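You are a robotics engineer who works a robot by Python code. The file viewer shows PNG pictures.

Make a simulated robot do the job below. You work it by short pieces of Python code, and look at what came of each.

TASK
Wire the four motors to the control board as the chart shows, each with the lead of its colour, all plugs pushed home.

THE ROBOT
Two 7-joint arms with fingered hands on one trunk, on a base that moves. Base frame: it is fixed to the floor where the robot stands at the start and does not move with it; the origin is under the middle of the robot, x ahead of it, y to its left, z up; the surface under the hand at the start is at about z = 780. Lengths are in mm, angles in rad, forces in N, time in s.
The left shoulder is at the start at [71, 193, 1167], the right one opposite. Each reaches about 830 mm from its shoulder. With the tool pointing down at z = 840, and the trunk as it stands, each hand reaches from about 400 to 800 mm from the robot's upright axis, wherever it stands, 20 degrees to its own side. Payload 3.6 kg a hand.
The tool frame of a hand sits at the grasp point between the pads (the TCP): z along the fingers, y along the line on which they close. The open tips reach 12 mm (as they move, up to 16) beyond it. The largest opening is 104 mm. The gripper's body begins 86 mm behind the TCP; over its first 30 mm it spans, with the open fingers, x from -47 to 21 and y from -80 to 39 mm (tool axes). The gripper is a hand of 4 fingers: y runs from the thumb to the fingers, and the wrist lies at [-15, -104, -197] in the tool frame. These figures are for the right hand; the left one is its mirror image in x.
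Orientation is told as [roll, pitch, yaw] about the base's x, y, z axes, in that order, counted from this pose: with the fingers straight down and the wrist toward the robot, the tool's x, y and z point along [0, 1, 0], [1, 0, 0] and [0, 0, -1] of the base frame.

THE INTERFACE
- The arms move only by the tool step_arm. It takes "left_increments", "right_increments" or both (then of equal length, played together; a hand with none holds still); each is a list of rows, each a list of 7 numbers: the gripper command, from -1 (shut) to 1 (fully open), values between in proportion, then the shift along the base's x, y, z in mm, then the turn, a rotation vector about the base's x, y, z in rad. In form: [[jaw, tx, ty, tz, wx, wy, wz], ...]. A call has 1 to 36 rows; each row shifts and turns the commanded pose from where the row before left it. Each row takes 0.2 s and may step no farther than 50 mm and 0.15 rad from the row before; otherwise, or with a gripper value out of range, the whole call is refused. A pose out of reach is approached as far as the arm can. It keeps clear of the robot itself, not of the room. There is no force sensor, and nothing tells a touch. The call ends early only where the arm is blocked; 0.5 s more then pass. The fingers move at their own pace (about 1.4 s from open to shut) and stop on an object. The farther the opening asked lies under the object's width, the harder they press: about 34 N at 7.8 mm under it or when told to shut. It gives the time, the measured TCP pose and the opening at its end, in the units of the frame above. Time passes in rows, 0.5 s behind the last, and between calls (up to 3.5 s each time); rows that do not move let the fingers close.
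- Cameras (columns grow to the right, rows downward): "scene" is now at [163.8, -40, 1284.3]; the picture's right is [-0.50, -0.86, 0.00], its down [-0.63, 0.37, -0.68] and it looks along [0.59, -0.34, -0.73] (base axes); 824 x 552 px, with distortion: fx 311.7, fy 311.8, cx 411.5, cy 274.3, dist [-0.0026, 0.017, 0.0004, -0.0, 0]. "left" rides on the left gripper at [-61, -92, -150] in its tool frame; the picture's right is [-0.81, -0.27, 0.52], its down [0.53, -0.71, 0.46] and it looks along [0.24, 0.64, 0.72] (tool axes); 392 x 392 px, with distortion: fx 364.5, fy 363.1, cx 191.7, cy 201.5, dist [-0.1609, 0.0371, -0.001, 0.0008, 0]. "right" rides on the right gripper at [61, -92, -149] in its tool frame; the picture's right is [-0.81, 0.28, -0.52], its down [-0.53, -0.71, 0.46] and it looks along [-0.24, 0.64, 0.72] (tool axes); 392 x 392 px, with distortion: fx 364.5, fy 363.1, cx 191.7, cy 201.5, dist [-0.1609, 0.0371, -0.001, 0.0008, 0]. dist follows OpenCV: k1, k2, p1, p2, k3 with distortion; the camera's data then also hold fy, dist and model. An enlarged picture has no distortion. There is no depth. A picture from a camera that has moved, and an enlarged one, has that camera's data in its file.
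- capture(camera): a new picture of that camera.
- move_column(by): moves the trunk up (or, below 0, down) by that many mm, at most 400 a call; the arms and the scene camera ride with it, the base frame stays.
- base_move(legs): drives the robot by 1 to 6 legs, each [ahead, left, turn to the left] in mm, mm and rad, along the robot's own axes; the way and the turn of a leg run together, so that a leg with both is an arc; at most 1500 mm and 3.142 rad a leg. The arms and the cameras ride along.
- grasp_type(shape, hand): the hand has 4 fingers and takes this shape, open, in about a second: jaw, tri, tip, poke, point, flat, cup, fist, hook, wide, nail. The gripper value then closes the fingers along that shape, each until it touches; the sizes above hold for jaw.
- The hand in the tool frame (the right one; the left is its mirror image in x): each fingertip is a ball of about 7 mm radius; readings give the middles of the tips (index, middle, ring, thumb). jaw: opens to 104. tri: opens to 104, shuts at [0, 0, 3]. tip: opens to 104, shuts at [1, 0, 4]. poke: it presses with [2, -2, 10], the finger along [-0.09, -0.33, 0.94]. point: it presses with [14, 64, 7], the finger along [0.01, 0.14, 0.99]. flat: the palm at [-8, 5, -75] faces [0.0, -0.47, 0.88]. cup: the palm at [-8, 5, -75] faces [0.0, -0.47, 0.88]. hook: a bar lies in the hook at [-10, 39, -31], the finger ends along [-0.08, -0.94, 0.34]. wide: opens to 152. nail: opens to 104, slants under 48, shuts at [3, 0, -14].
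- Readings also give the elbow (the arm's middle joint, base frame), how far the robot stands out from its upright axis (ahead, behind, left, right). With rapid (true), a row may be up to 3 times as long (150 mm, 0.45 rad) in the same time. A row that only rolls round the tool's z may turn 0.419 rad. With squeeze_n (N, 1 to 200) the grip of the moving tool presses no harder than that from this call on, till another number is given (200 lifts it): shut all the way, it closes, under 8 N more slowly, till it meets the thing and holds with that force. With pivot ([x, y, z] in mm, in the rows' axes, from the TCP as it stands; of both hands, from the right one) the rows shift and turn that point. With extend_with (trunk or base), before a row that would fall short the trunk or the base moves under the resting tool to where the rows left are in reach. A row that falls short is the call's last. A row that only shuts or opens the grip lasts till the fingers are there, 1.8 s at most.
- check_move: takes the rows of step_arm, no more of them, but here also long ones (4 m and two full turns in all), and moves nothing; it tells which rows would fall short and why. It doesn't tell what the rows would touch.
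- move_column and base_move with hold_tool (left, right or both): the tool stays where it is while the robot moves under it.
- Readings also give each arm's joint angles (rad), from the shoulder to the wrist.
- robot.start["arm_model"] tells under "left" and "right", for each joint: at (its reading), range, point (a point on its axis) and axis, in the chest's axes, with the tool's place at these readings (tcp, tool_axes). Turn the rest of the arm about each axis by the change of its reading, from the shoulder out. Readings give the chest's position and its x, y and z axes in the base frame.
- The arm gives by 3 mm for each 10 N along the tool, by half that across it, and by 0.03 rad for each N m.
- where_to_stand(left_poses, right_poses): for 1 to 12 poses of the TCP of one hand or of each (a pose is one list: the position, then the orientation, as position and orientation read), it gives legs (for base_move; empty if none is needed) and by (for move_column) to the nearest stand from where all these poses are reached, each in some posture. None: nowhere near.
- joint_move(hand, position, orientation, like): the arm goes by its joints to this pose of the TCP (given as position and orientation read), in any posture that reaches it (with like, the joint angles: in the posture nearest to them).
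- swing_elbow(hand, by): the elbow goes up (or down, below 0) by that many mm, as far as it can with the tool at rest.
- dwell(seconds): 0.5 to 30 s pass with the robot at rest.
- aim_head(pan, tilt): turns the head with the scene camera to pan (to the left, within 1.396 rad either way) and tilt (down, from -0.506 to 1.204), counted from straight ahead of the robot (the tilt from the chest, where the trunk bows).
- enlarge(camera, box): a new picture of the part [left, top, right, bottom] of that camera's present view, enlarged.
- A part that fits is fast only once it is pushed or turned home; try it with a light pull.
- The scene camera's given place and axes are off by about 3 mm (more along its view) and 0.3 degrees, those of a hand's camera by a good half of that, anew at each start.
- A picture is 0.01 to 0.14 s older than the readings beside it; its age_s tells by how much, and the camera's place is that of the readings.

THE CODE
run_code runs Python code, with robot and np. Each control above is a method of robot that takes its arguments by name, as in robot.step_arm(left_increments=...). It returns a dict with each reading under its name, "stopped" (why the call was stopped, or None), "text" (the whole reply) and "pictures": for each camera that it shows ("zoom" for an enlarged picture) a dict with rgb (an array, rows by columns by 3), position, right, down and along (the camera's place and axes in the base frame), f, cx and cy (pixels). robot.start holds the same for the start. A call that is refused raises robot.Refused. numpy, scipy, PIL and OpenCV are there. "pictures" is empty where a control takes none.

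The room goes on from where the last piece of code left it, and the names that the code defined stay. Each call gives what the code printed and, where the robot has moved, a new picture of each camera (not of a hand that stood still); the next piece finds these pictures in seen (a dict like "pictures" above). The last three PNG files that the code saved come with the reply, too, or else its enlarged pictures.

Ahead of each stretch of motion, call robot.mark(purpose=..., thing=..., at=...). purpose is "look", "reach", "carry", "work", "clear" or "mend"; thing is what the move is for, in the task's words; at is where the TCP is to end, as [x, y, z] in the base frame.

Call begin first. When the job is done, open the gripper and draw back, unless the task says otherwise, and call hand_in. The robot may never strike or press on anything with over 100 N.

Request:
begin()

```text
The code runs in /workdir/runs/start0.
time_s: 0.0
left_position: [579.9, 23.6, 1107.7]
left_orientation: [0.0, -0.002, -0.001]
left_grip_width: 103.8
left_shape: jaw
left_fingertips: [[-5.9, 58.2, 3.1], [10.8, 58.4, 4.0], [28.0, 59.6, 0.2], [0.5, -58.8, 2.2]]
left_joint angles: [1.789, 0.152, -0.703, 1.623, 0.564, -2.009, 0.794]
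left_elbow: [379.2, 220.3, 1102.5]
right_position: [339.9, -346.1, 1080.2]
right_orientation: [0.001, -0.001, 0.0]
right_grip_width: 103.7
right_shape: jaw
right_fingertips: [[6.0, 57.7, 3.0], [-11.1, 59.0, 3.9], [-28.5, 59.1, -0.6], [0.0, -58.7, 2.3]]
right_joint angles: [0.337, 1.213, 0.904, 2.445, 1.464, -1.803, 0.592]
right_elbow: [76.1, -492.8, 1076.4]
trunk travel left (down, up): [-400.0, 136.0]
robot x, y, heading: [-0.5, 1.0, 0.001]
stands out: [657.0, 260.0, 290.0, 565.0]
chest position: [53.3, 0.8, 1177.3]
chest axes: [[0.8808, 0.0, -0.4734], [0.0, 1.0, 0.0], [0.4734, 0.0, 0.8808]]
head pan, tilt: [-0.527, 0.824]
at 0 s; pictures: scene, right, left
```

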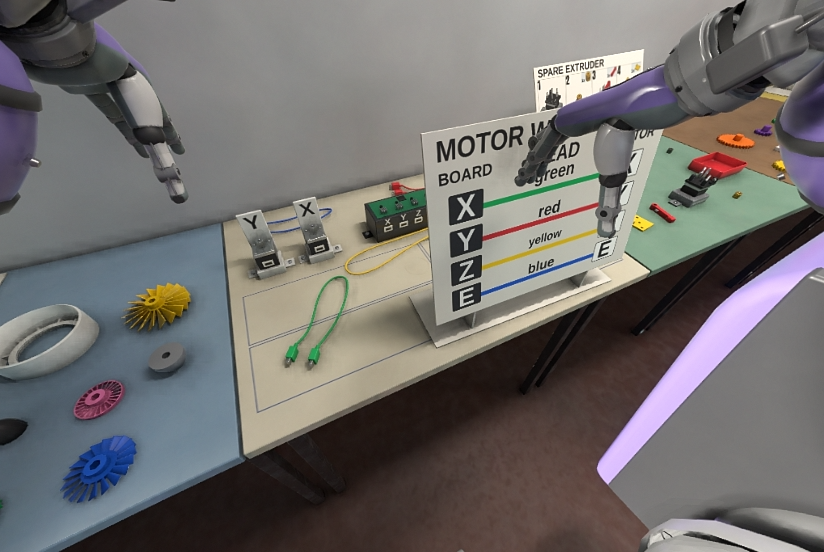

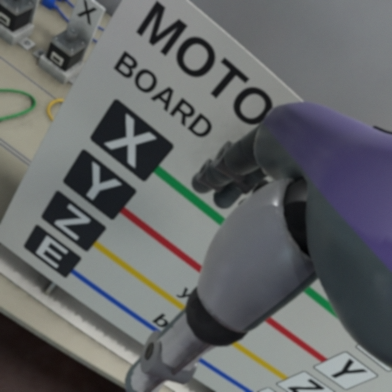

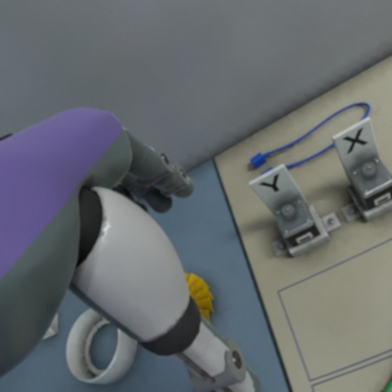

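```python
import json
print(robot.start.keys())
print(json.dumps(robot.start['arm_model'],default=str)[:3000])
p=robot.start['pictures']['scene']
print({k:v for k,v in p.items() if k!='rgb'})
r=robot.enlarge(camera='scene',box=[400,100,680,350])
r=robot.enlarge(camera='scene',box=[220,170,440,380])
```

```text
dict_keys(['stopped', 'text', 'time_s', 'left_position', 'left_orientation', 'left_grip_width', 'left_shape', 'left_fingertips', 'left_joint angles', 'left_elbow', 'right_position', 'right_orientation', 'right_grip_width', 'right_shape', 'right_fingertips', 'right_joint angles', 'right_elbow', 'trunk travel left (down, up)', 'robot x, y, heading', 'stands out', 'chest position', 'chest axes', 'head pan, tilt', 'pictures', 'arm_model'])
{"left": {"at": [1.78966, 0.15237, -0.7025, 1.62263, 0.56339, -2.0094, 0.79412], "range": [[-1.15192, 2.96706], [-0.40143, 2.56563], [-2.56563, 2.56563], [0.03491, 2.51327], [-2.86234, 2.86234], [-2.00713, 2.00713], [-3.00197, 3.00197]], "point": [[20.0, 124.6, 0.0], [20.0, 192.6, 0.0], [110.3, 206.8, 20.1], [319.0, 221.3, 89.3], [335.9, 165.3, 166.2], [312.5, 38.9, 313.9], [362.4, 38.9, 290.9]], "axis": [[0.0, -1.0, 0.0], [-0.2171, 0.0, 0.9762], [-0.9648, -0.1518, -0.2146], [0.2533, -0.7544, -0.6056], [0.1198, 0.6456, -0.7542], [-0.2985, -0.7011, -0.6476], [-0.9081, -0.0002, 0.4187]], "slides": [false, false, false, false, false, false, false], "tcp": [497.8, 23.9, 189.6], "tool_axes": [[-0.0002, 1.0, -0.0001], [0.8809, 0.0003, 0.4733], [0.4733, 0.0, -0.8809]]}, "right": {"at": [0.33702, 1.21231, 0.90478, 2.4459, 1.46381, -1.8038, 0.59097], "range": [[-1.15192, 2.96706], [-0.40143, 2.56563], [-2.56563, 2.56563], [0.03491, 2.51327], [-2.86234, 2.86234], [-2.00713, 2.00713], [-3.00197, 3.00197]], "point": [[20.0, -124.6, 0.0], [20.0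, -192.6, 0.0], [30.9, -280.3, -31.0], [66.1, -492.8, -77.1], [87.7, -466.5, 13.4], [112.9, -360.4, 176.0], [162.8, -360.4, 153.0]], "axis": [[0.0, -1.0, 0.0], [-0.9437, 0.0, -0.3307], [0.116, -0.9364, -0.3311], [-0.9334, -0.2168, 0.286], [0.1285, 0.5421, 0.8304], [0.2335, -0.8304, 0.5059], [0.9081, 0.0002, -0.4187]], "slides": [false, false, false, false, false, false, false], "tcp": [298.2, -345.3, 51.7], "tool_axes": [[-0.0003, 1.0, 0.0], [0.8809, 0.0002, 0.4733], [0.4733, 0.0001, -0.8809]]}}
{'position': array([ 163.8,  -40. , 1284.3]), 'right': array([-0.5031, -0.8643,  0.    ]), 'down': array([-0.6345,  0.3693, -0.6789]), 'along': array([ 0.5868, -0.3415, -0.7342]), 'f': 311.7, 'cx': 411.5, 'cy': 274.3, 'fy': 311.8, 'dist': array([-0.0026,  0.017 ,  0.0004, -0.    ,  0.    ]), 'model': 'radial', 'age_s': 0.022}
at 0 s; pictures: 002_zoom.png, 003_zoom.png
```

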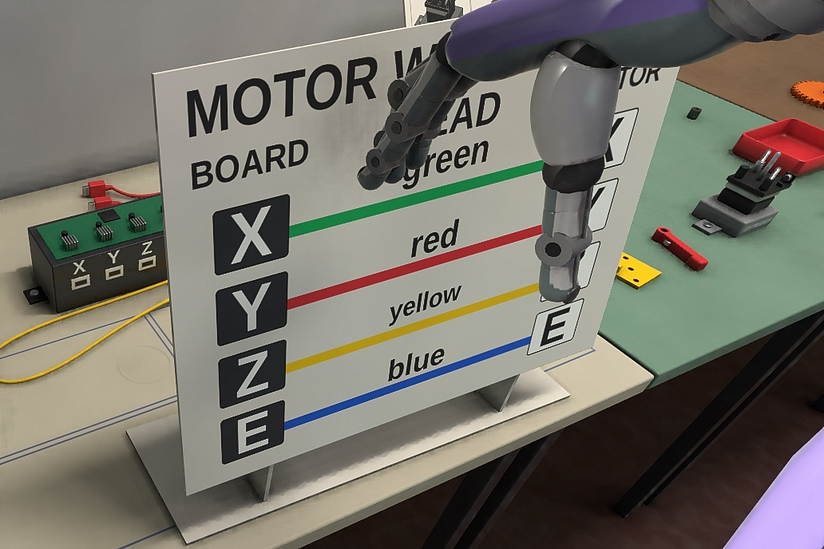

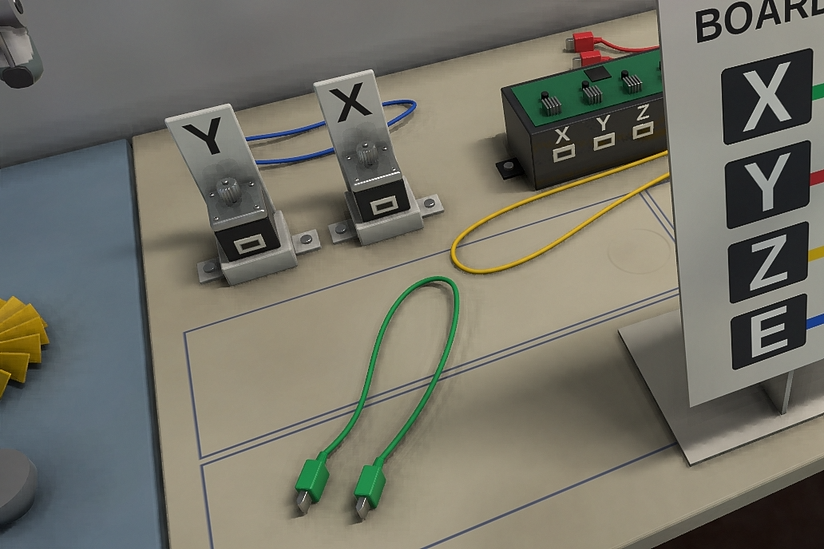

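```python
import cv2
from PIL import Image
from scipy.spatial.transform import Rotation as Rot
np.set_printoptions(precision=1,suppress=True,linewidth=160)
def KD(p):
    K=np.array([[p['f'],0,p['cx']],[0,p.get('fy',p['f']),p['cy']],[0,0,1.]])
    d=np.array(p['dist'],float) if p.get('dist') is not None else np.zeros(5)
    return K,d
def Rcam(p): return np.array([p['right'],p['down'],p['along']],float).T
def ray(p,u,v):
    K,d=KD(p)
    xy=cv2.undistortPointsIter(np.array([[[u,v]]],float),K,d,None,None,(3,50,1e-9))[0,0]
    w=Rcam(p)@np.array([xy[0],xy[1],1.]); return np.array(p['position'],float),w/np.linalg.norm(w)
def onz(p,u,v,z=780):
    o,w=ray(p,u,v); return o+w*(z-o[2])/w[2]
def proj(p,P):
    K,d=KD(p); P=np.atleast_2d(np.array(P,float))
    c=(P-np.array(p['position']))@Rcam(p)
    uv,_=cv2.projectPoints(c,np.zeros(3),np.zeros(3),K,d); return uv[:,0,:]
def tri(obs):
    A=np.zeros((3,3));b=np.zeros(3);rs=[]
    for p,u,v in obs:
        o,w=ray(p,u,v);M=np.eye(3)-np.outer(w,w);A+=M;b+=M@o;rs.append((o,M))
    X=np.linalg.solve(A,b); return X,np.array([np.linalg.norm(M@(X-o)) for o,M in rs])
S0=robot.start['pictures']['scene']
for n,uv in dict(tFL=(244,458),tBL=(222,223),tFR=(650,271),chartbaseFL=(437,347),chartbaseBL=(409,297),chartbaseFR=(612,281),g1=(291,355),g2=(313,357),Y=(271,277),X=(322,260),boardFL=(378,242),yel=(346,268)).items():
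    print(n,onz(S0,*uv))
def topview(p,x0,x1,y0,y1,z=780,s=1.0):
    xs=np.arange(x1,x0,-1/s); ys=np.arange(y1,y0,-1/s)
    Y,X=np.meshgrid(ys,xs)
    P=np.stack([X.ravel(),Y.ravel(),np.full(X.size,z)],1)
    K,d=KD(p)
    c=(P-np.array(p['position']))@Rcam(p)
    x=c[:,0]/c[:,2];y=c[:,1]/c[:,2];r2=x*x+y*y
    k=1+d[0]*r2+d[1]*r2*r2
    u=K[0,0]*(x*k+2*d[2]*x*y+d[3]*(r2+2*x*x))+K[0,2]; v=K[1,1]*(y*k+d[2]*(r2+2*y*y)+2*d[3]*x*y)+K[1,2]
    u[c[:,2]<=0]=-10
    im=cv2.remap(np.ascontiguousarray(p['rgb']),u.reshape(X.shape).astype(np.float32),v.reshape(X.shape).astype(np.float32),cv2.INTER_CUBIC)
    for gx in range(int(np.ceil(x0/100))*100,int(x1),100):
        r=int((x1-gx)*s); cv2.line(im,(0,r),(12,r),(255,0,0),1); cv2.putText(im,str(gx),(14,r+4),0,0.4,(255,0,0),1)
    for gy in range(int(np.ceil(y0/100))*100,int(y1),100):
        c_=int((y1-gy)*s); cv2.line(im,(c_,0),(c_,12),(255,0,0),1); cv2.putText(im,str(gy),(c_-12,24),0,0.4,(255,0,0),1)
    return im
Image.fromarray(topview(S0,200,1000,-1000,300)).save('top.png')
```

```text
tFL [379.5 110.  780. ]
tBL [971.   59.2 780. ]
tFR [ 309.7 -736.6  780. ]
chartbaseFL [ 388.5 -224.3  780. ]
chartbaseBL [ 514.3 -238.   780. ]
chartbaseFR [ 332.4 -638.6  780. ]
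g1 [505.9   8.8 780. ]
g2 [482.4 -23.8 780. ]
Y [714.5  -5.1 780. ]
X [ 709.2 -119.1  780. ]
boardFL [ 700.6 -257.9  780. ]
yel [ 657.5 -157.1  780. ]
at 0 s; pictures: top.png
```

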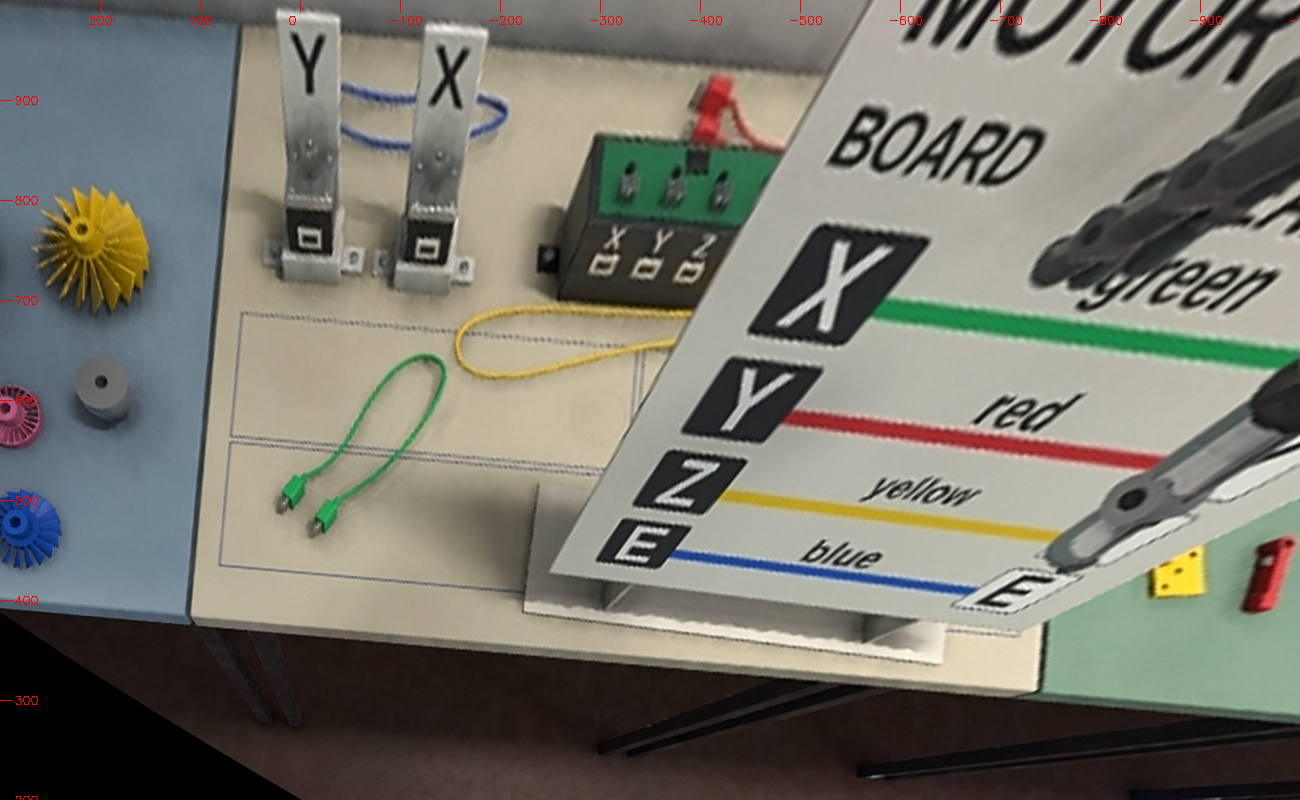

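```python
R0=robot.start['pictures']['right'];L0=robot.start['pictures']['left']
def onplane(p,u,v,P0,n):
    o,w=ray(p,u,v); return o+w*((np.array(P0)-o)@n)/(w@n)
d=np.array([332.4-388.5,-638.6+224.3,0]);d/=np.linalg.norm(d);n=np.array([-d[1],d[0],0])
print(d,n)
P0=np.array([451,-231,780])
for k,uv in dict(BL=(436,326),TL=(420,132),BR=(622,260),R=(661,128)).items(): print(k,onplane(S0,*uv,P0,n))
print(tri([(S0,436,326),(R0,1,245)]))
print(tri([(S0,466,207),(R0,131,140)]))
print(tri([(S0,466,297),(R0,53,250)]))
print(R0['position'],L0['position'])
r=robot.enlarge(camera='left',box=[220,80,392,280])
r=robot.enlarge(camera='scene',box=[340,170,440,250])
r=robot.enlarge(camera='scene',box=[270,320,350,380])
```

```text
[-0.1 -1.   0. ] [ 1.  -0.1  0. ]
BL [ 446.7 -262.8  742.4]
TL [ 452.7 -218.7 1142.3]
BR [ 378.2 -768.4  740. ]
R [ 398.1 -621.5 1081.3]
(array([ 405.9, -232.4,  816.8]), array([1.8, 1.8]))
(array([ 442.5, -289.5, 1029.4]), array([1.9, 1.9]))
(array([ 404.7, -285.5,  871.4]), array([2.2, 2.2]))
[ 248.6 -284.7 1230.3] [ 489.8  -37.9 1255.7]
at 0 s; pictures: 004_zoom.png, 005_zoom.png, 006_zoom.png
```

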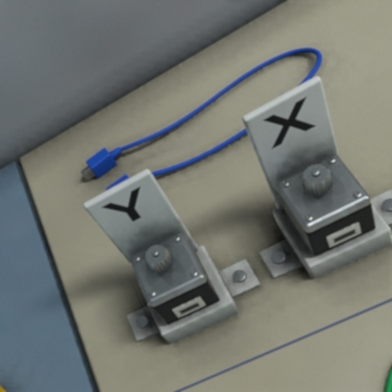

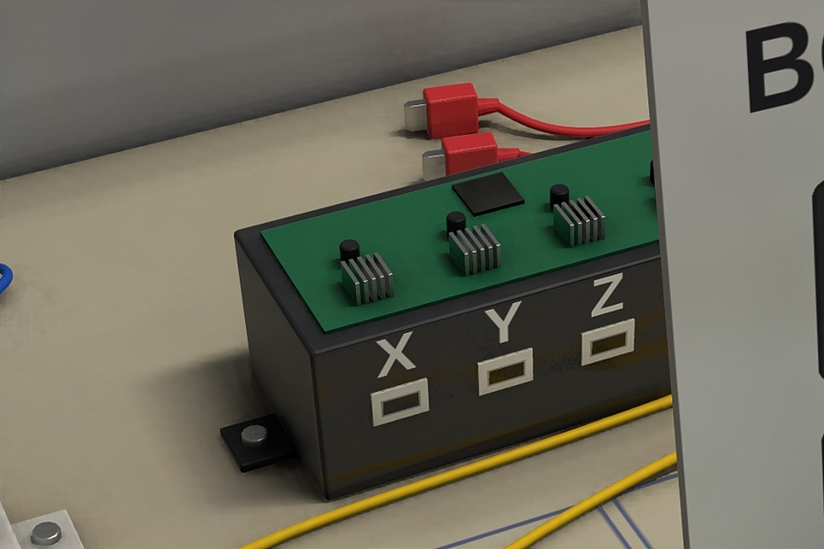

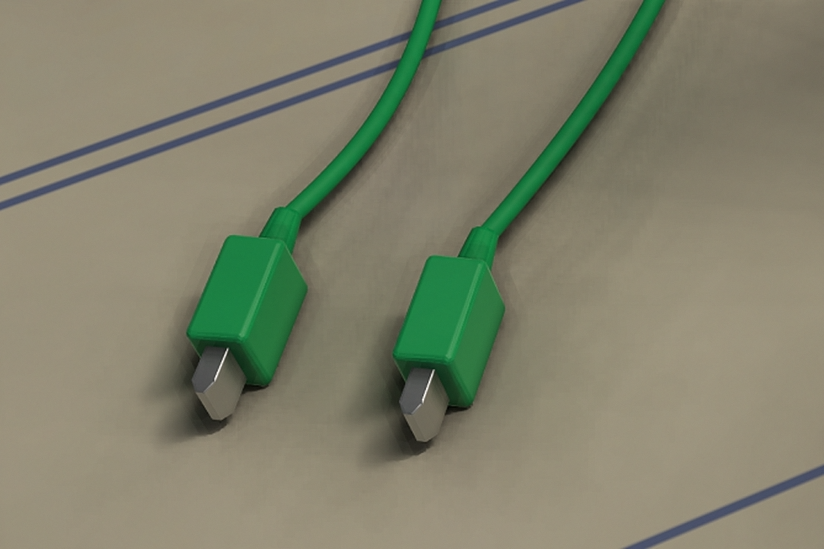

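```python
Zg=robot.enlarge(camera='scene',box=[276,335,336,375])['pictures']['zoom']
print({k:v for k,v in Zg.items() if k!='rgb'},Zg['rgb'].shape)
Zm=robot.enlarge(camera='scene',box=[235,190,355,290])['pictures']['zoom']
Zb=robot.enlarge(camera='left',box=[240,140,300,200])['pictures']['zoom']
```

```text
{'position': array([ 163.8,  -40. , 1284.3]), 'right': array([-0.5, -0.9,  0. ]), 'down': array([-0.6,  0.4, -0.7]), 'along': array([ 0.6, -0.3, -0.7]), 'f': 4280.2, 'cx': 1859.7, 'cy': -832.8, 'age_s': 0.022} (549, 824, 3)
at 0 s; pictures: 007_zoom.png, 008_zoom.png, 009_zoom.png
```

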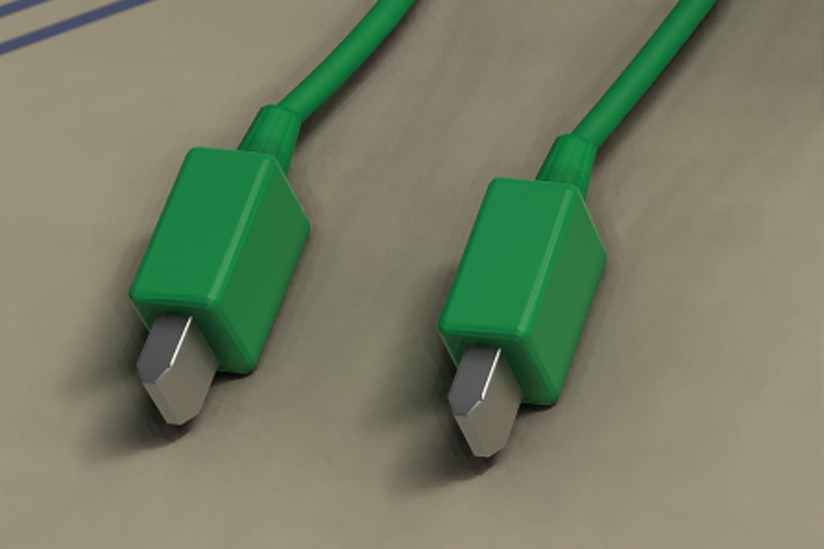

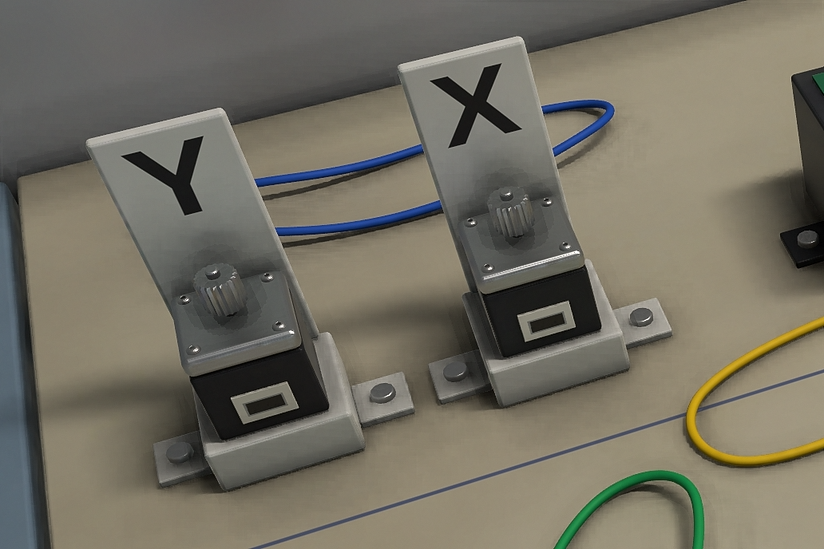

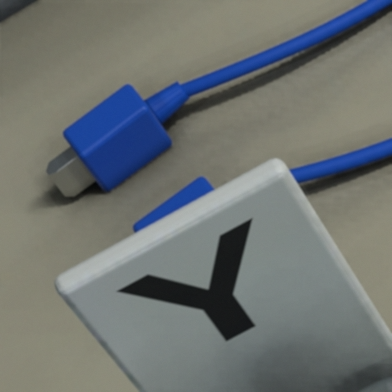

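```python
def height_over(p,uv,Pb):
    o,w=ray(p,*uv); t=((Pb[:2]-o[:2])@w[:2])/(w[:2]@w[:2]); X=o+t*w; return X, np.linalg.norm(X[:2]-Pb[:2])
Pb=onz(Zg,254,376); print(Pb,height_over(Zg,(214,303),Pb))
Pb2=onz(Zg,312,232); print(Pb2,height_over(Zg,(274,153),Pb2),np.linalg.norm(Pb2-Pb))
for h in (800,):
    c=[onz(Zg,*uv,h) for uv in [(128,298),(214,303),(274,153),(189,146)]]
    print(np.array(c),[np.linalg.norm(c[i]-c[i-1]) for i in range(4)])
c=[onz(Zg,*uv,796.5) for uv in [(156,314),(192,316),(170,367),(137,365),(147,383)]];print(np.array(c))
# motor sockets
Lz=robot.enlarge(camera='left',box=[260,160,392,270])['pictures']['zoom']
Zs=robot.enlarge(camera='scene',box=[365,195,435,245])['pictures']['zoom']
```

```text
[488.6   7.4 780. ] (array([488.6,   7.1, 798.9]), np.float64(0.25578208811688424))
[504.9  -4.9 780. ] (array([505. ,  -5.3, 799.8]), np.float64(0.43762973470395766)) 20.42979152204561
[[493.9  16.1 800. ]
 [487.9   7.  800. ]
 [504.8  -5.3 800. ]
 [511.2   3.7 800. ]] [np.float64(21.253742087535663), np.float64(10.850178387788075), np.float64(20.95577510110844), np.float64(11.110346116016332)]
[[492.4  14.  796.5]
 [489.8  10.2 796.5]
 [484.4  14.5 796.5]
 [486.7  17.9 796.5]
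 [483.7  17.5 796.5]]
at 0 s; pictures: 010_zoom.png, 011_zoom.png
```

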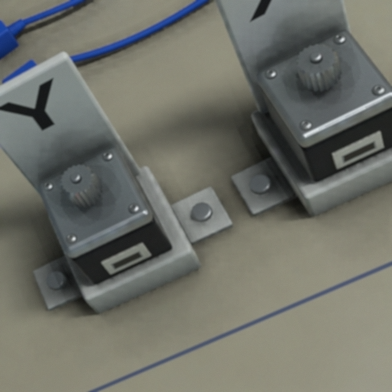

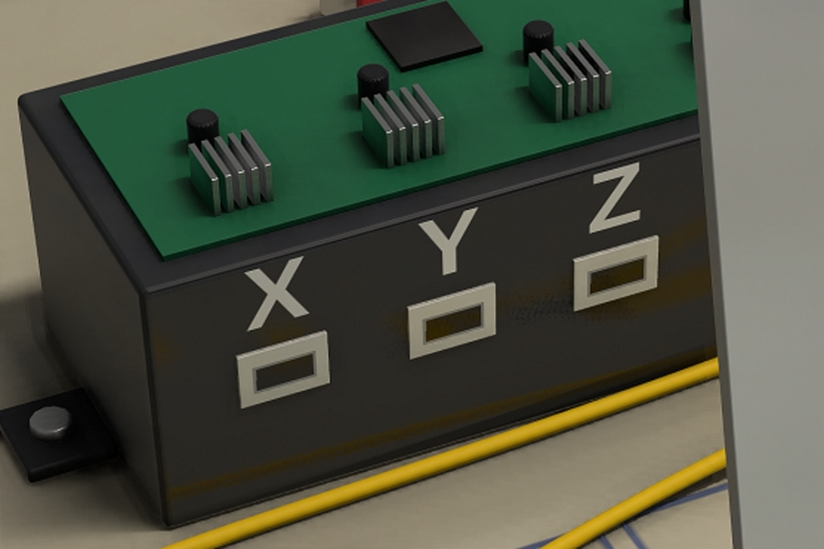

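```python
tu=np.array([69.8,846.6]);th=np.arctan2(-69.8,846.6);print(np.degrees(th))
U=np.array([np.cos(th),np.sin(th),0]);V=np.array([-np.sin(th),np.cos(th),0]);O=np.array([379.5,110,780])
def T(P): P=np.array(P)-O; return np.array([P@U,P@V,P[...,2]]).T
def B(u,v,h): return O+u*U+v*V+np.array([0,0,h])
Pb=onz(Zs,166,528);Pb2=onz(Zs,500,437);print('board bottom',T(Pb),T(Pb2))
for k,uv in dict(top=(143,294),X=(284,370),Y=(452,321),Z=(617,273),Xtl=(237,355),Xtr=(328,331),Xbr=(330,384),Xbl=(240,408),stl=(251,365),str=(316,348),sbr=(317,375),sbl=(253,392)).items(): print(k,T(onplane(Zs,*uv,Pb,U)))
print('Y sock',[ (T(a),b) for a,b in [tri([(Zm,265,404),(Lz,126,260)])]])
print('X sock',[ (T(a),b) for a,b in [tri([(Zm,547,323),(Lz,357,151)])]])
print('Y base',T(onz(Zm,225,492)),T(onz(Zm,365,452)),'X base',T(onz(Zm,503,408)),T(onz(Zm,630,370)))
print('Y label top',[ (T(a),b) for a,b in [tri([(Zm,221,109),(Lz,73,52)])]])
print('Y motor top',[ (T(a),b) for a,b in [tri([(Zm,193,349),(Lz,73,239)])]])
print('Y gear top',[ (T(a),b) for a,b in [tri([(Zm,213,273),(Lz,76,178)])]])
# chart plane
A=np.array([405.9,-232.4,816.8]);Bc=np.array([442.5,-289.5,1029.4])
nn=np.cross(d,Bc-A);nn/=np.linalg.norm(nn);print(nn*100)
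for k,uv in dict(BL=(436,326),TL=(420,132),BR=(622,260),R=(661,128)).items(): X=onplane(S0,*uv,A,nn);print(k,X,T(X))
```

```text
-4.71322993175138
board bottom [ 347.1 -338.     0. ] [ 343.4 -417.8    0. ]
top [ 347.1 -338.4   64.3]
X [ 347.1 -368.3   33.9]
Y [ 347.1 -408.2   33.7]
Z [ 347.1 -448.7   33.5]
Xtl [ 347.1 -357.8   41.6]
Xtr [ 347.1 -378.9   40.9]
Xbr [ 347.1 -378.7   26.4]
Xbl [ 347.1 -357.5   27.2]
stl [ 347.1 -360.8   37.9]
str [ 347.1 -376.    37.3]
sbr [ 347.1 -375.8   29.9]
sbl [ 347.1 -360.8   30.4]
Y sock [(array([346.4, -96.6,  36.3]), array([2.9, 2.9]))]
X sock [(array([ 344.7, -205.8,   37.3]), array([2.8, 2.8]))]
Y base [344.8 -66.5   0. ] [ 343.1 -120.4    0. ] X base [ 344.  -176.5    0. ] [ 343.3 -230.2    0. ]
Y label top [(array([ 389.6, -122.1,  138.1]), array([4.5, 4.5]))]
Y motor top [(array([351.7, -81.9,  66.8]), array([3.2, 3.2]))]
Y gear top [(array([368.2, -97.1,  85.3]), array([2.9, 2.9]))]
[-97.   13.1  20.2]
BL [ 406.6 -231.2  819.3] [  55.  -337.8   39.3]
TL [ 472.  -230.7 1132.7] [ 120.2 -331.9  352.7]
BR [ 347.6 -664.3  817.8] [  31.8 -774.4   37.8]
R [ 404.9 -638.2 1075.4] [  86.8 -743.6  295.4]
at 0 s; pictures: none, as the robot has not moved
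```

```python
robot.mark(purpose='look',thing='floor and table legs',at=[579.9,23.6,1107.7])
r=robot.aim_head(pan=0.0,tilt=0.85)
print(r['text']); S1=r['pictures'].get('scene')
print({k:v for k,v in S1.items() if k!='rgb'})
c=robot.check_move(left_increments=[[1,100,0,-250,0,0,0]]);print(c)
```

```text
time_s: 1.4
left_position: [579.9, 23.6, 1107.7]
left_orientation: [0.0, -0.002, -0.001]
left_grip_width: 103.8
left_shape: jaw
left_fingertips: [[-5.9, 58.2, 3.1], [10.8, 58.4, 4.0], [28.0, 59.6, 0.2], [0.5, -58.8, 2.2]]
left_joint angles: [1.789, 0.152, -0.703, 1.623, 0.564, -2.009, 0.794]
left_elbow: [379.2, 220.3, 1102.5]
right_position: [339.9, -346.1, 1080.2]
right_orientation: [0.001, -0.001, 0.0]
right_grip_width: 103.7
right_shape: jaw
right_fingertips: [[6.0, 57.7, 3.0], [-11.1, 59.0, 3.9], [-28.5, 59.1, -0.6], [0.0, -58.7, 2.3]]
right_joint angles: [0.337, 1.213, 0.904, 2.445, 1.464, -1.803, 0.592]
right_elbow: [76.1, -492.8, 1076.4]
trunk travel left (down, up): [-400.0, 136.0]
robot x, y, heading: [-0.5, 1.0, 0.001]
stands out: [657.0, 260.0, 290.0, 565.0]
chest position: [53.3, 0.8, 1177.3]
chest axes: [[0.8808, 0.0, -0.4734], [0.0, 1.0, 0.0], [0.4734, 0.0, 0.8808]]
head pan, tilt: [0.0, 0.85]
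Traceback (most recent call last):
  File "code7", line 4, in <module>
    print({k:v for k,v in S1.items() if k!='rgb'})
                          ^^^^^^^^
AttributeError: 'NoneType' object has no attribute 'items'
at 1 s; pictures: scene
```

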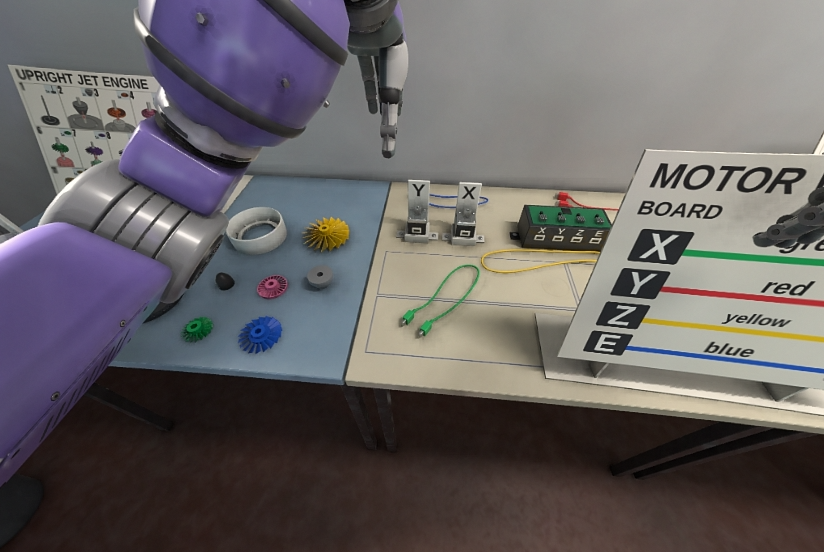

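```python
S1=seen['scene']
print({k:v for k,v in S1.items() if k!='rgb'})
c=robot.check_move(left_increments=[[1,100,0,-250,0,0,0]]);print(c)
Z1b=robot.enlarge(camera='scene',box=[500,185,630,275])['pictures']['zoom']
Z1m=robot.enlarge(camera='scene',box=[390,172,500,252])['pictures']['zoom']
Z1g=robot.enlarge(camera='scene',box=[385,295,455,345])['pictures']['zoom']
r=robot.aim_head(pan=0.0,tilt=1.2)
```

```text
{'position': array([ 173.3,    0. , 1282.2]), 'right': array([ 0., -1.,  0.]), 'down': array([-0.8, -0. , -0.7]), 'along': array([ 0.7,  0. , -0.8]), 'f': 311.7, 'cx': 411.5, 'cy': 274.3, 'fy': 311.8, 'dist': array([-0.,  0.,  0., -0.,  0.]), 'model': 'radial', 'age_s': 0.034}
{'stopped': None, 'text': 'every row is in reach\nleft fingertips at the last pose, as now bent (base frame): [[739.0, 18.0, 854.0], [740.0, 35.0, 853.0], [741.0, 52.0, 857.0], [622.0, 24.0, 855.0]]', 'every row is in reach': '', 'left fingertips at the last pose, as now bent (base frame)': [[739.0, 18.0, 854.0], [740.0, 35.0, 853.0], [741.0, 52.0, 857.0], [622.0, 24.0, 855.0]], 'pictures': {}}
at 3 s; pictures: scene, 015_zoom.png, 016_zoom.png, 017_zoom.png
```

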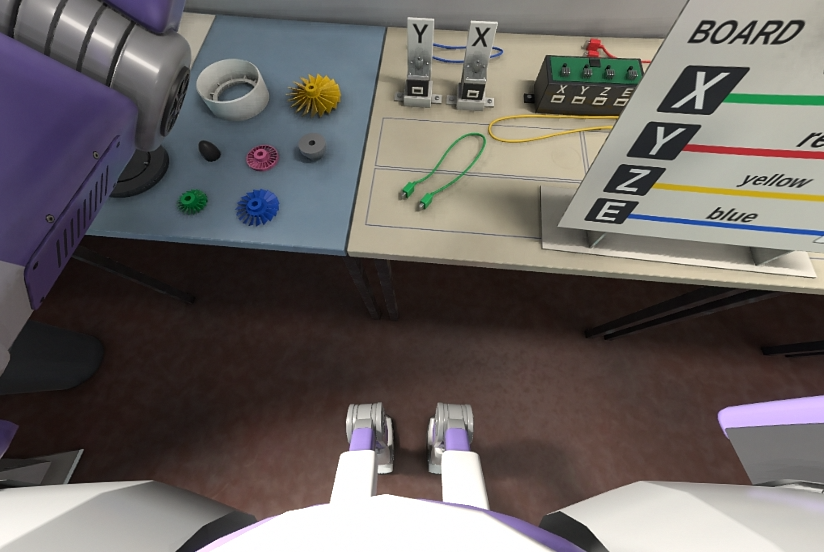

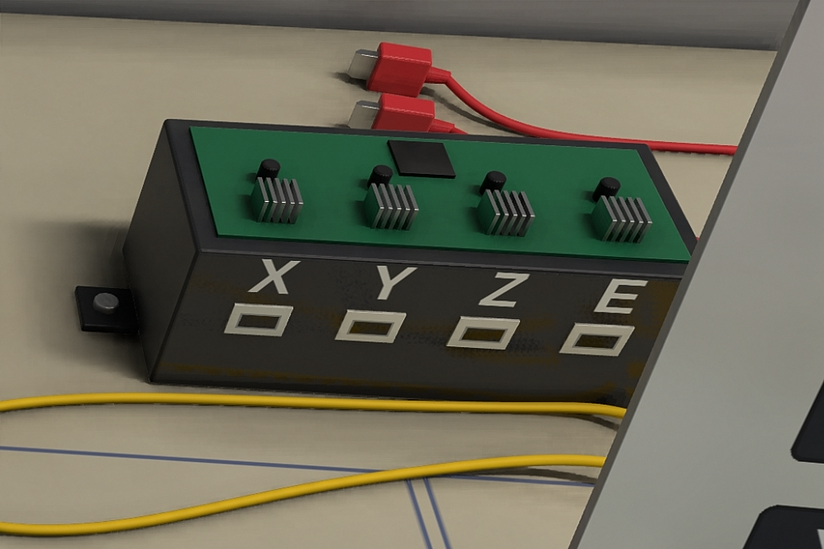

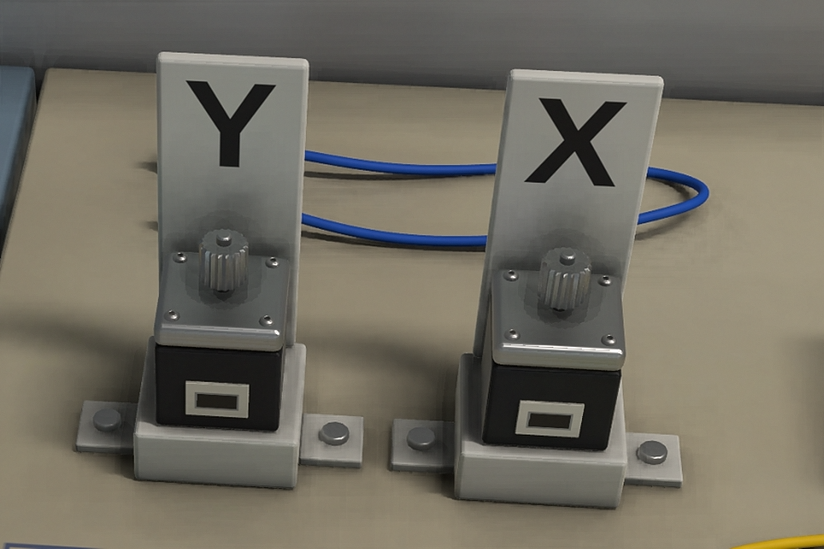

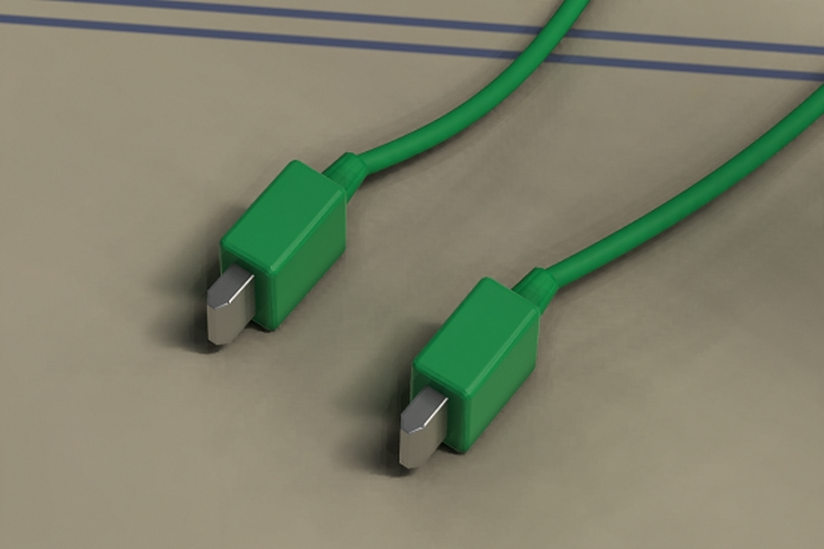

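```python
S2=seen['scene']
print(S2['position'],S2['along'])
for k,uv in dict(leg1=(375,320),leg2=(394,320),legR=(588,338),toeL=(365,403),toeR=(455,403),footLo=(347,420),tFL=(347,255),stool=(104,355)).items():
    z=780 if k=='tFL' else 0
    X=onz(S2,*uv,z);print(k,X,T(X))
print('table back',T(onz(Z1m,48,68)),T(onz(Z1m,820,105)),T(onz(Z1b,0,13)),T(onz(Z1b,770,50)))
print('red far top',T(np.array([onz(Z1b,*uv,800) for uv in [(381,43),(432,46),(432,64),(381,58)]])))
print('red near top',T(np.array([onz(Z1b,*uv,800) for uv in [(382,93),(435,97),(434,115),(383,109)]])))
print('board top',T(np.array([onz(Z1b,*uv,844.3) for uv in [(166,120),(195,250),(648,144)]])))
print('blue far top',T(np.array([onz(Zb,*uv,800) for uv in [(63,132),(129,84),(143,103),(77,153)]])))
print('blue near top',T(np.array([onz(Zb,*uv,800) for uv in [(134,225),(203,176)]])))
print('blue apex',T(onz(Z1m,708,190,782)))
AM=robot.start['arm_model']
def fk_chest(hand,q):
    m=AM[hand];R=np.eye(3);t=np.zeros(3);pts=[]
    for i in range(7):
        a=np.array(m['axis'][i]);a=a/np.linalg.norm(a);p=np.array(m['point'][i])
        pts.append(R@p+t)
        Ri=Rot.from_rotvec(a*(q[i]-m['at'][i])).as_matrix()
        t=R@(p-Ri@p)+t;R=R@Ri
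    return R@np.array(m['tcp'])+t,R@np.array(m['tool_axes']).T,np.array(pts)
def chest(r): return np.array(r['chest position']),np.array(r['chest axes']).T
def fk(hand,q,ch):
    p,R,pts=fk_chest(hand,q);return ch[1]@p+ch[0],ch[1]@R,pts@ch[1].T+ch[0]
ch0=chest(robot.start)
print(fk('left',robot.start['left_joint angles'],ch0))
R00=np.array([[0,1,0],[1,0,0],[0,0,-1.]]).T
def ori2R(o): return Rot.from_euler('xyz',o).as_matrix()@R00
def R2ori(R): return Rot.from_matrix(R@R00.T).as_euler('xyz')
```

```text
[ 151.2    0.  1258.7] [ 0.4  0.  -0.9]
leg1 [441.5 149.8   0. ] [  58.5   44.8 -780. ]
leg2 [441.5  71.9   0. ] [  65.   -32.9 -780. ]
legR [ 369.1 -707.6    0. ] [  56.8 -815.7 -780. ]
toeL [127.2 173.5   0. ] [-256.7   42.6 -780. ]
toeR [ 127.4 -162.4    0. ] [-228.9 -292.1 -780. ]
footLo [ 69.8 236.3   0. ] [-319.   100.4 -780. ]
tFL [373.1 109.1 780. ] [-6.3 -1.4  0. ]
stool [ 306.1 1194.8    0. ] [-162.3 1075.1 -780. ]
table back [593.1  -4.4   0. ] [ 592.1 -326.1    0. ] [ 591.3 -305.5    0. ] [ 590.1 -652.1    0. ]
red far top [[ 550.2 -462.9   20. ]
 [ 549.7 -484.6   20. ]
 [ 535.9 -481.3   20. ]
 [ 538.6 -460.3   20. ]]
red near top [[ 512.5 -454.8   20. ]
 [ 511.4 -476.6   20. ]
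 [ 498.4 -473.    20. ]
 [ 500.9 -452.6   20. ]]
board top [[ 422.9 -338.6   64.3]
 [ 346.2 -337.    64.3]
 [ 422.7 -516.9   64.3]]
blue far top [[530.  -73.7  20. ]
 [533.  -94.3  20. ]
 [524.9 -95.3  20. ]
 [521.3 -74.8  20. ]]
blue near top [[ 491.2  -80.3   20. ]
 [ 494.1 -100.6   20. ]]
blue apex [ 525.6 -274.6    2. ]
(array([ 581.3,   24.3, 1108.3]), array([[ 0.,  1., -0.],
       [ 1., -0.,  0.],
       [ 0., -0., -1.]]), array([[  70.9,  125.4, 1167.8],
       [  70.9,  193.4, 1167.8],
       [ 160. ,  207.6, 1142.7],
       [ 376.5,  222. , 1104.7],
       [ 427.8,  165.9, 1164.4],
       [ 477.1,   39.4, 1305.5],
       [ 510.1,   39.4, 1261.6]]))
at 3 s; pictures: none, as the robot has not moved
```

```python
robot.mark(purpose='reach',thing='green lead plug',at=[500,10,800])
r=robot.grasp_type(shape='tip',hand='left');print(r['text'])
last=r
for dp,w in [([-200,-70,-100],-0.6),([-220,-80,-120],-0.8),([-180,-100,-60],-0.7)]:
    c=robot.check_move(right_increments=[[1]+dp+[0,0,w]]);print(dp,w,c['text'])
```

```text
time_s: 3.5
left_position: [579.8, 23.6, 1107.8]
left_orientation: [0.0, -0.002, -0.001]
left_grip_width: 101.8
left_shape: tip
left_fingertips: [[-0.3, 55.6, 3.0], [9.3, -4.4, -42.2], [25.0, -7.1, -50.6], [0.5, -58.8, 2.2]]
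left_joint angles: [1.789, 0.152, -0.703, 1.623, 0.564, -2.009, 0.794]
left_elbow: [379.2, 220.3, 1102.5]
right_position: [339.9, -346.1, 1080.2]
right_orientation: [0.001, -0.001, 0.0]
right_grip_width: 103.7
right_shape: jaw
right_fingertips: [[6.0, 57.7, 3.0], [-11.1, 59.0, 3.9], [-28.5, 59.1, -0.6], [0.0, -58.7, 2.3]]
right_joint angles: [0.337, 1.213, 0.904, 2.445, 1.464, -1.803, 0.592]
right_elbow: [76.1, -492.8, 1076.4]
trunk travel left (down, up): [-400.0, 136.0]
robot x, y, heading: [-0.5, 1.0, 0.001]
stands out: [647.0, 260.0, 290.0, 565.0]
chest position: [53.3, 0.8, 1177.3]
chest axes: [[0.8809, 0.0, -0.4734], [0.0, 1.0, 0.0], [0.4734, 0.0, 0.8809]]
head pan, tilt: [0.0, 1.199]
[-200, -70, -100] -0.6 right hand would fall short: row 1 (row 1: joint 4 at its end (1 is at the shoulder); short by 207.0 mm and 0.541 rad; the last pose is in reach with the trunk moved by -200.0 mm; with extend_with the robot looks for a place from which the rows are in reach)
right fingertips at the last pose, as now bent (base frame): [[191.0, -443.0, 977.0], [183.0, -458.0, 976.0], [173.0, -472.0, 980.0], [91.0, -382.0, 978.0]]
[-220, -80, -120] -0.8 right hand would fall short: row 1 (row 1: joint 4 at its end (1 is at the shoulder); short by 237.0 mm and 0.716 rad; the last pose is in reach with the trunk moved by -200.0 mm; with extend_with the robot looks for a place from which the rows are in reach)
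right fingertips at the last pose, as now bent (base frame): [[165.0, -463.0, 957.0], [153.0, -475.0, 956.0], [141.0, -487.0, 960.0], [79.0, -383.0, 958.0]]
[-180, -100, -60] -0.7 right hand would fall short: row 1 (row 1: joint 4 at its end (1 is at the shoulder); short by 180.0 mm and 0.593 rad; the last pose is in reach with the trunk moved by -100.0 mm; with extend_with the robot looks for a place from which the rows are in reach)
right fingertips at the last pose, as now bent (base frame): [[208.0, -478.0, 1017.0], [198.0, -492.0, 1016.0], [187.0, -505.0, 1020.0], [115.0, -407.0, 1018.0]]
at 3 s; pictures: scene
```

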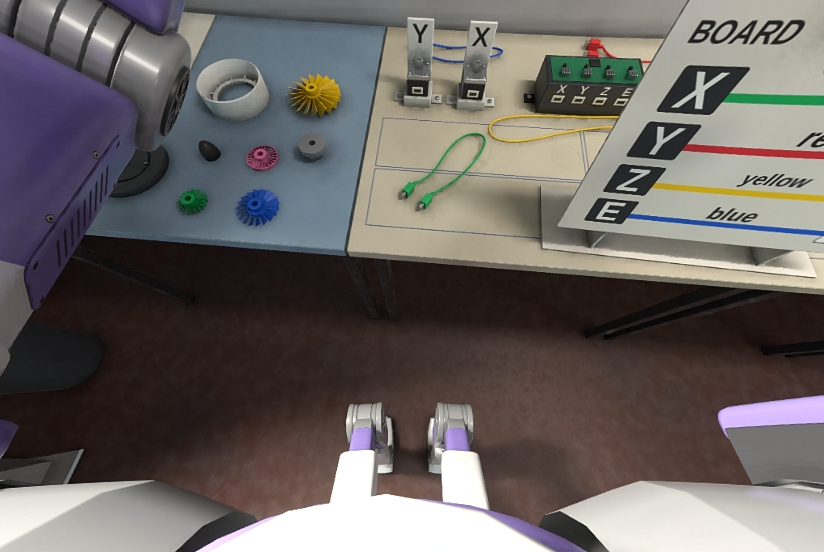

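```python
from scipy.optimize import least_squares
def Rz(a): return Rot.from_euler('z',a).as_matrix()
RT=np.array([U,V,[0,0,1]]).T
def toolR(ang_deg,lean_deg=10,hand='left',tilt=0):
    # ang: direction of plug axis (blade) in table frame; returns tool axes in the table frame
    a=np.radians(ang_deg);l=np.radians(lean_deg)
    A=np.array([np.cos(a),np.sin(a),0]);Z=np.array([0,0,1.])
    z=np.sin(l)*A-np.cos(l)*Z;x=np.cos(l)*A+np.sin(l)*Z
    if hand=='right': x=-x
    y=np.cross(z,x);R=np.array([x,y,z]).T
    return Rot.from_rotvec(A*np.radians(tilt)).as_matrix()@R
def stand_chest(u0,v0,hd):
    R=Rz(np.radians(hd));return np.array([u0,v0,-780.])+R@np.array([53.8,0,1177.3]),R@ch0[1]
def ik(hand,P,R,ch,q0,eh=None):
    lo,hi=np.array(AM[hand]['range']).T
    def f(q):
        p,Rr,pts=fk(hand,q,ch)
        e=list(p-P)+list(200*Rot.from_matrix(Rr@R.T).as_rotvec())+list(0.3*(q-q0))
        if eh is not None: e.append(0.1*(pts[3,2]-eh))
        return e
    s=least_squares(f,np.clip(q0,lo+1e-3,hi-1e-3),bounds=(lo,hi))
    p,Rr,pts=fk(hand,s.x,ch)
    return s.x,np.linalg.norm(p-P)+200*Rot.from_matrix(Rr@R.T).magnitude(),pts
CH=np.array([[55+(120-55)*t+(-23)*s,-338+6*t-436*s,39+314*t] for s in np.linspace(0,1,30) for t in np.linspace(0,1,22)])
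def segd(a,b,Pts):
    t=np.clip((Pts-a)@(b-a)/((b-a)@(b-a)),0,1);return np.linalg.norm(Pts-a-t[:,None]*(b-a),axis=1).min()
def clr(pts): return min(segd(pts[1],pts[3],CH),segd(pts[3],pts[5],CH))
qL=np.array(robot.start['left_joint angles'])
tg=dict(g1=([125,-75,11],149),g2=([105,-120,11],149),bX=([336,-368,37],0),bY=([336,-408,37],0),bZ=([336,-448,37],0),bE=([336,-488,37],0),mX=([334,-204,39],0),mY=([334,-94,39],0),blue=([540,-84,11],90),red=([490,-464,11],90),yel=([280,-550,11],-90))
for st in [(-222,-206,-20),(-100,-250,-20),(-160,-230,-20)]:
    ch=stand_chest(*st);print(st)
    for k,(P,a) in tg.items():
        out=[]
        for eh in (200,350):
            q,e,pts=ik('left',np.array(P,float),toolR(a),ch,np.array([1.3,0.6,-0.8,1.3,0.5,-1.0,0.8-np.radians(a-90)*0.7]),eh)
            out.append('%5.1f q=%s el=%s c=%.0f'%(e,np.round(q,1),np.round(pts[3]),clr(pts)))
        print('  ',k,' | '.join(out))
```

```text
(-222, -206, -20)
   g1   1.5 q=[ 1.6  0.9 -1.9  2.4  1.  -2.   2.9] el=[173.  90. 289.] c=161 |   1.8 q=[ 1.8  0.8 -2.1  2.4  1.  -1.9  3. ] el=[188.  77. 314.] c=161
   g2  17.6 q=[ 1.6  0.7 -1.9  2.3  1.1 -2.   3. ] el=[188.  48. 277.] c=123 |  17.6 q=[ 1.7  0.7 -1.9  2.3  1.1 -2.   3. ] el=[188.  47. 279.] c=123
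   bX   0.0 q=[ 1.3  0.4 -0.9  1.5  1.  -1.1 -0.6] el=[160. -22. 200.] c=222 |   0.0 q=[ 2.   0.5 -1.9  1.5  1.6 -0.5 -0.4] el=[220. -17. 350.] c=226
   bY   0.0 q=[ 1.3  0.3 -0.9  1.4  1.  -1.1 -0.6] el=[162. -62. 200.] c=201 |   0.0 q=[ 2.   0.4 -1.9  1.4  1.6 -0.5 -0.3] el=[222. -56. 350.] c=209
   bZ   0.0 q=[ 1.4  0.2 -0.8  1.2  0.9 -1.1 -0.6] el=[ 156. -106.  200.] c=178 |   0.0 q=[ 2.   0.3 -2.   1.2  1.7 -0.5 -0.4] el=[218. -97. 350.] c=190
   bE   0.0 q=[ 1.3 -0.  -0.7  1.1  0.7 -1.2 -0.7] el=[ 137. -159.  200.] c=143 |   0.0 q=[ 2.   0.1 -2.   1.1  1.8 -0.5 -0.5] el=[ 208. -142.  350.] c=167
   mX   0.0 q=[ 1.   0.8 -0.6  1.7  1.2 -1.2 -0.8] el=[111. 103. 200.] c=317 |   0.0 q=[ 1.9  1.  -1.8  1.7  1.7 -0.5 -0.7] el=[170. 123. 350.] c=317
   mY   0.0 q=[ 0.7  0.9 -0.2  1.7  1.4 -1.3 -1.1] el=[ 63. 150. 200.] c=353 |   0.0 q=[ 1.8  1.3 -1.7  1.7  1.9 -0.6 -1.1] el=[114. 186. 350.] c=353
   blue   0.0 q=[ 1.3  0.4 -0.3  1.   0.1 -1.1  0.4] el=[160. -16. 200.] c=307 |   0.0 q=[ 2.   0.6 -2.1  1.   1.1 -0.7  1.1] el=[215.  18. 350.] c=322
   red  68.2 q=[ 1.6 -0.3 -0.3  0.2 -0.5 -0.9  0.9] el=[ 134. -247.  291.] c=83 |  68.2 q=[ 1.7 -0.3 -0.6  0.2 -0.2 -0.9  1. ] el=[ 135. -249.  297.] c=81
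   yel 168.2 q=[ 1.9 -0.4  2.6  0.5 -1.8 -1.4  3. ] el=[ 142. -248.  315.] c=89 | 168.4 q=[ 1.9 -0.4  2.6  0.5 -1.8 -1.4  3. ] el=[ 143. -248.  316.] c=89
(-100, -250, -20)
   g1  63.5 q=[ 1.4  1.  -1.9  2.5  0.8 -2.   3. ] el=[251.  87. 253.] c=172 |  63.6 q=[ 1.4  1.  -1.9  2.5  0.8 -2.   3. ] el=[252.  86. 254.] c=172
   g2  82.3 q=[ 1.3  0.9 -1.8  2.5  0.8 -2.   3. ] el=[254.  64. 232.] c=147 |  82.3 q=[ 1.3  0.9 -1.8  2.5  0.9 -2.   3. ] el=[255.  64. 233.] c=147
   bX   0.0 q=[ 1.2  0.7 -1.   2.   0.9 -1.1 -0.2] el=[258.  18. 200.] c=228 |   0.0 q=[ 2.   0.7 -2.   2.   0.8 -0.6  0.4] el=[329.   1. 350.] c=228
   bY   0.0 q=[ 1.3  0.6 -1.1  2.   0.8 -1.1 -0.1] el=[273. -20. 200.] c=219 |   0.0 q=[ 2.   0.6 -2.   2.   0.9 -0.6  0.4] el=[339. -40. 350.] c=219
   bZ   0.0 q=[ 1.3  0.5 -1.2  1.8  0.8 -1.1 -0.1] el=[281. -58. 200.] c=215 |   0.0 q=[ 2.   0.5 -2.   1.8  0.9 -0.6  0.5] el=[344. -80. 350.] c=217
   bE   0.0 q=[ 1.4  0.3 -1.2  1.7  0.8 -1.1 -0.1] el=[284. -98. 200.] c=211 |   0.0 q=[ 2.   0.3 -2.   1.7  0.9 -0.6  0.5] el=[ 343. -120.  350.] c=217
   mX   0.0 q=[ 0.5  0.9 -0.3  2.2  1.1 -1.1 -0.6] el=[144. 132. 200.] c=256 |   0.0 q=[ 1.8  1.3 -1.8  2.2  1.2 -0.5 -0.3] el=[225. 151. 350.] c=256
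   mY   2.7 q=[ 2.5  1.7 -2.6  2.2  1.7 -0.6 -1. ] el=[130. 203. 355.] c=256 |   0.1 q=[ 2.5  1.7 -2.6  2.2  1.7 -0.6 -1. ] el=[134. 202. 357.] c=256
   blue   0.0 q=[ 0.9  0.9 -0.5  1.7  0.4 -1.3  0.8] el=[213.  81. 200.] c=256 |   0.0 q=[ 1.9  1.1 -1.9  1.7  0.6 -1.   1.4] el=[280.  95. 350.] c=256
   red   0.0 q=[ 1.3 -0.1 -0.8  1.  -0.1 -1.5  1. ] el=[ 242. -232.  200.] c=163 |   0.0 q=[ 2.  -0.1 -2.2  1.   1.1 -1.2  1.7] el=[ 305. -245.  350.] c=167
   yel 175.8 q=[ 1.8 -0.4  2.6  0.5 -1.8 -1.6  3. ] el=[ 257. -289.  289.] c=127 | 175.9 q=[ 1.8 -0.4  2.6  0.5 -1.8 -1.6  3. ] el=[ 257. -289.  290.] c=127
(-160, -230, -20)
   g1  22.5 q=[ 1.5  1.  -1.9  2.5  0.9 -2.   3. ] el=[214.  94. 277.] c=170 |  22.5 q=[ 1.5  1.  -1.9  2.5  0.9 -2.   3. ] el=[215.  93. 279.] c=170
   g2  48.8 q=[ 1.5  0.9 -1.8  2.5  0.9 -2.   3. ] el=[221.  67. 258.] c=143 |  48.9 q=[ 1.5  0.9 -1.8  2.5  0.9 -2.   3. ] el=[222.  67. 259.] c=143
   bX   0.0 q=[ 1.2  0.6 -1.   1.8  1.  -1.1 -0.4] el=[212.   4. 200.] c=227 |   0.0 q=[ 2.   0.7 -1.9  1.8  1.2 -0.5  0. ] el=[276.  -2. 350.] c=228
   bY   0.0 q=[ 1.3  0.5 -1.   1.7  0.9 -1.1 -0.3] el=[221. -33. 200.] c=215 |   0.0 q=[ 2.   0.5 -1.9  1.7  1.2 -0.5  0.1] el=[282. -41. 350.] c=218
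   bZ   0.0 q=[ 1.3  0.4 -1.   1.6  0.9 -1.1 -0.3] el=[224. -72. 200.] c=204 |   0.0 q=[ 2.   0.4 -1.9  1.6  1.2 -0.5  0.1] el=[284. -81. 350.] c=210
   bE   0.0 q=[ 1.4  0.2 -1.   1.5  0.9 -1.1 -0.3] el=[ 221. -113.  200.] c=191 |   0.0 q=[ 2.   0.3 -2.   1.5  1.3 -0.5  0.1] el=[ 280. -121.  350.] c=200
   mX   0.0 q=[ 0.8  0.9 -0.4  2.   1.2 -1.1 -0.7] el=[131. 121. 200.] c=299 |   0.0 q=[ 1.9  1.2 -1.8  2.   1.4 -0.5 -0.5] el=[199. 140. 350.] c=299
   mY   0.0 q=[ 0.4  0.9  0.1  2.   1.4 -1.3 -1. ] el=[ 69. 159. 200.] c=299 |   0.0 q=[ 1.3  1.5 -1.2  2.   1.8 -0.6 -1.1] el=[126. 198. 350.] c=299
   blue   0.0 q=[ 1.1  0.7 -0.6  1.4  0.3 -1.2  0.6] el=[191.  51. 200.] c=299 |   0.0 q=[ 1.9  0.9 -2.   1.4  0.8 -0.9  1.3] el=[250.  68. 350.] c=299
   red   8.3 q=[ 1.6 -0.4 -0.2  0.4 -0.6 -1.1  0.9] el=[ 180. -278.  271.] c=91 |   7.0 q=[ 1.9 -0.3 -2.6  0.3  1.7 -0.9  1.2] el=[ 194. -280.  305.] c=94
   yel 161.0 q=[ 1.9 -0.4  2.6  0.5 -1.8 -1.5  3. ] el=[ 202. -271.  305.] c=105 | 161.2 q=[ 1.9 -0.4  2.6  0.5 -1.8 -1.5  3. ] el=[ 202. -271.  306.] c=105
at 3 s; pictures: none, as the robot has not moved
```

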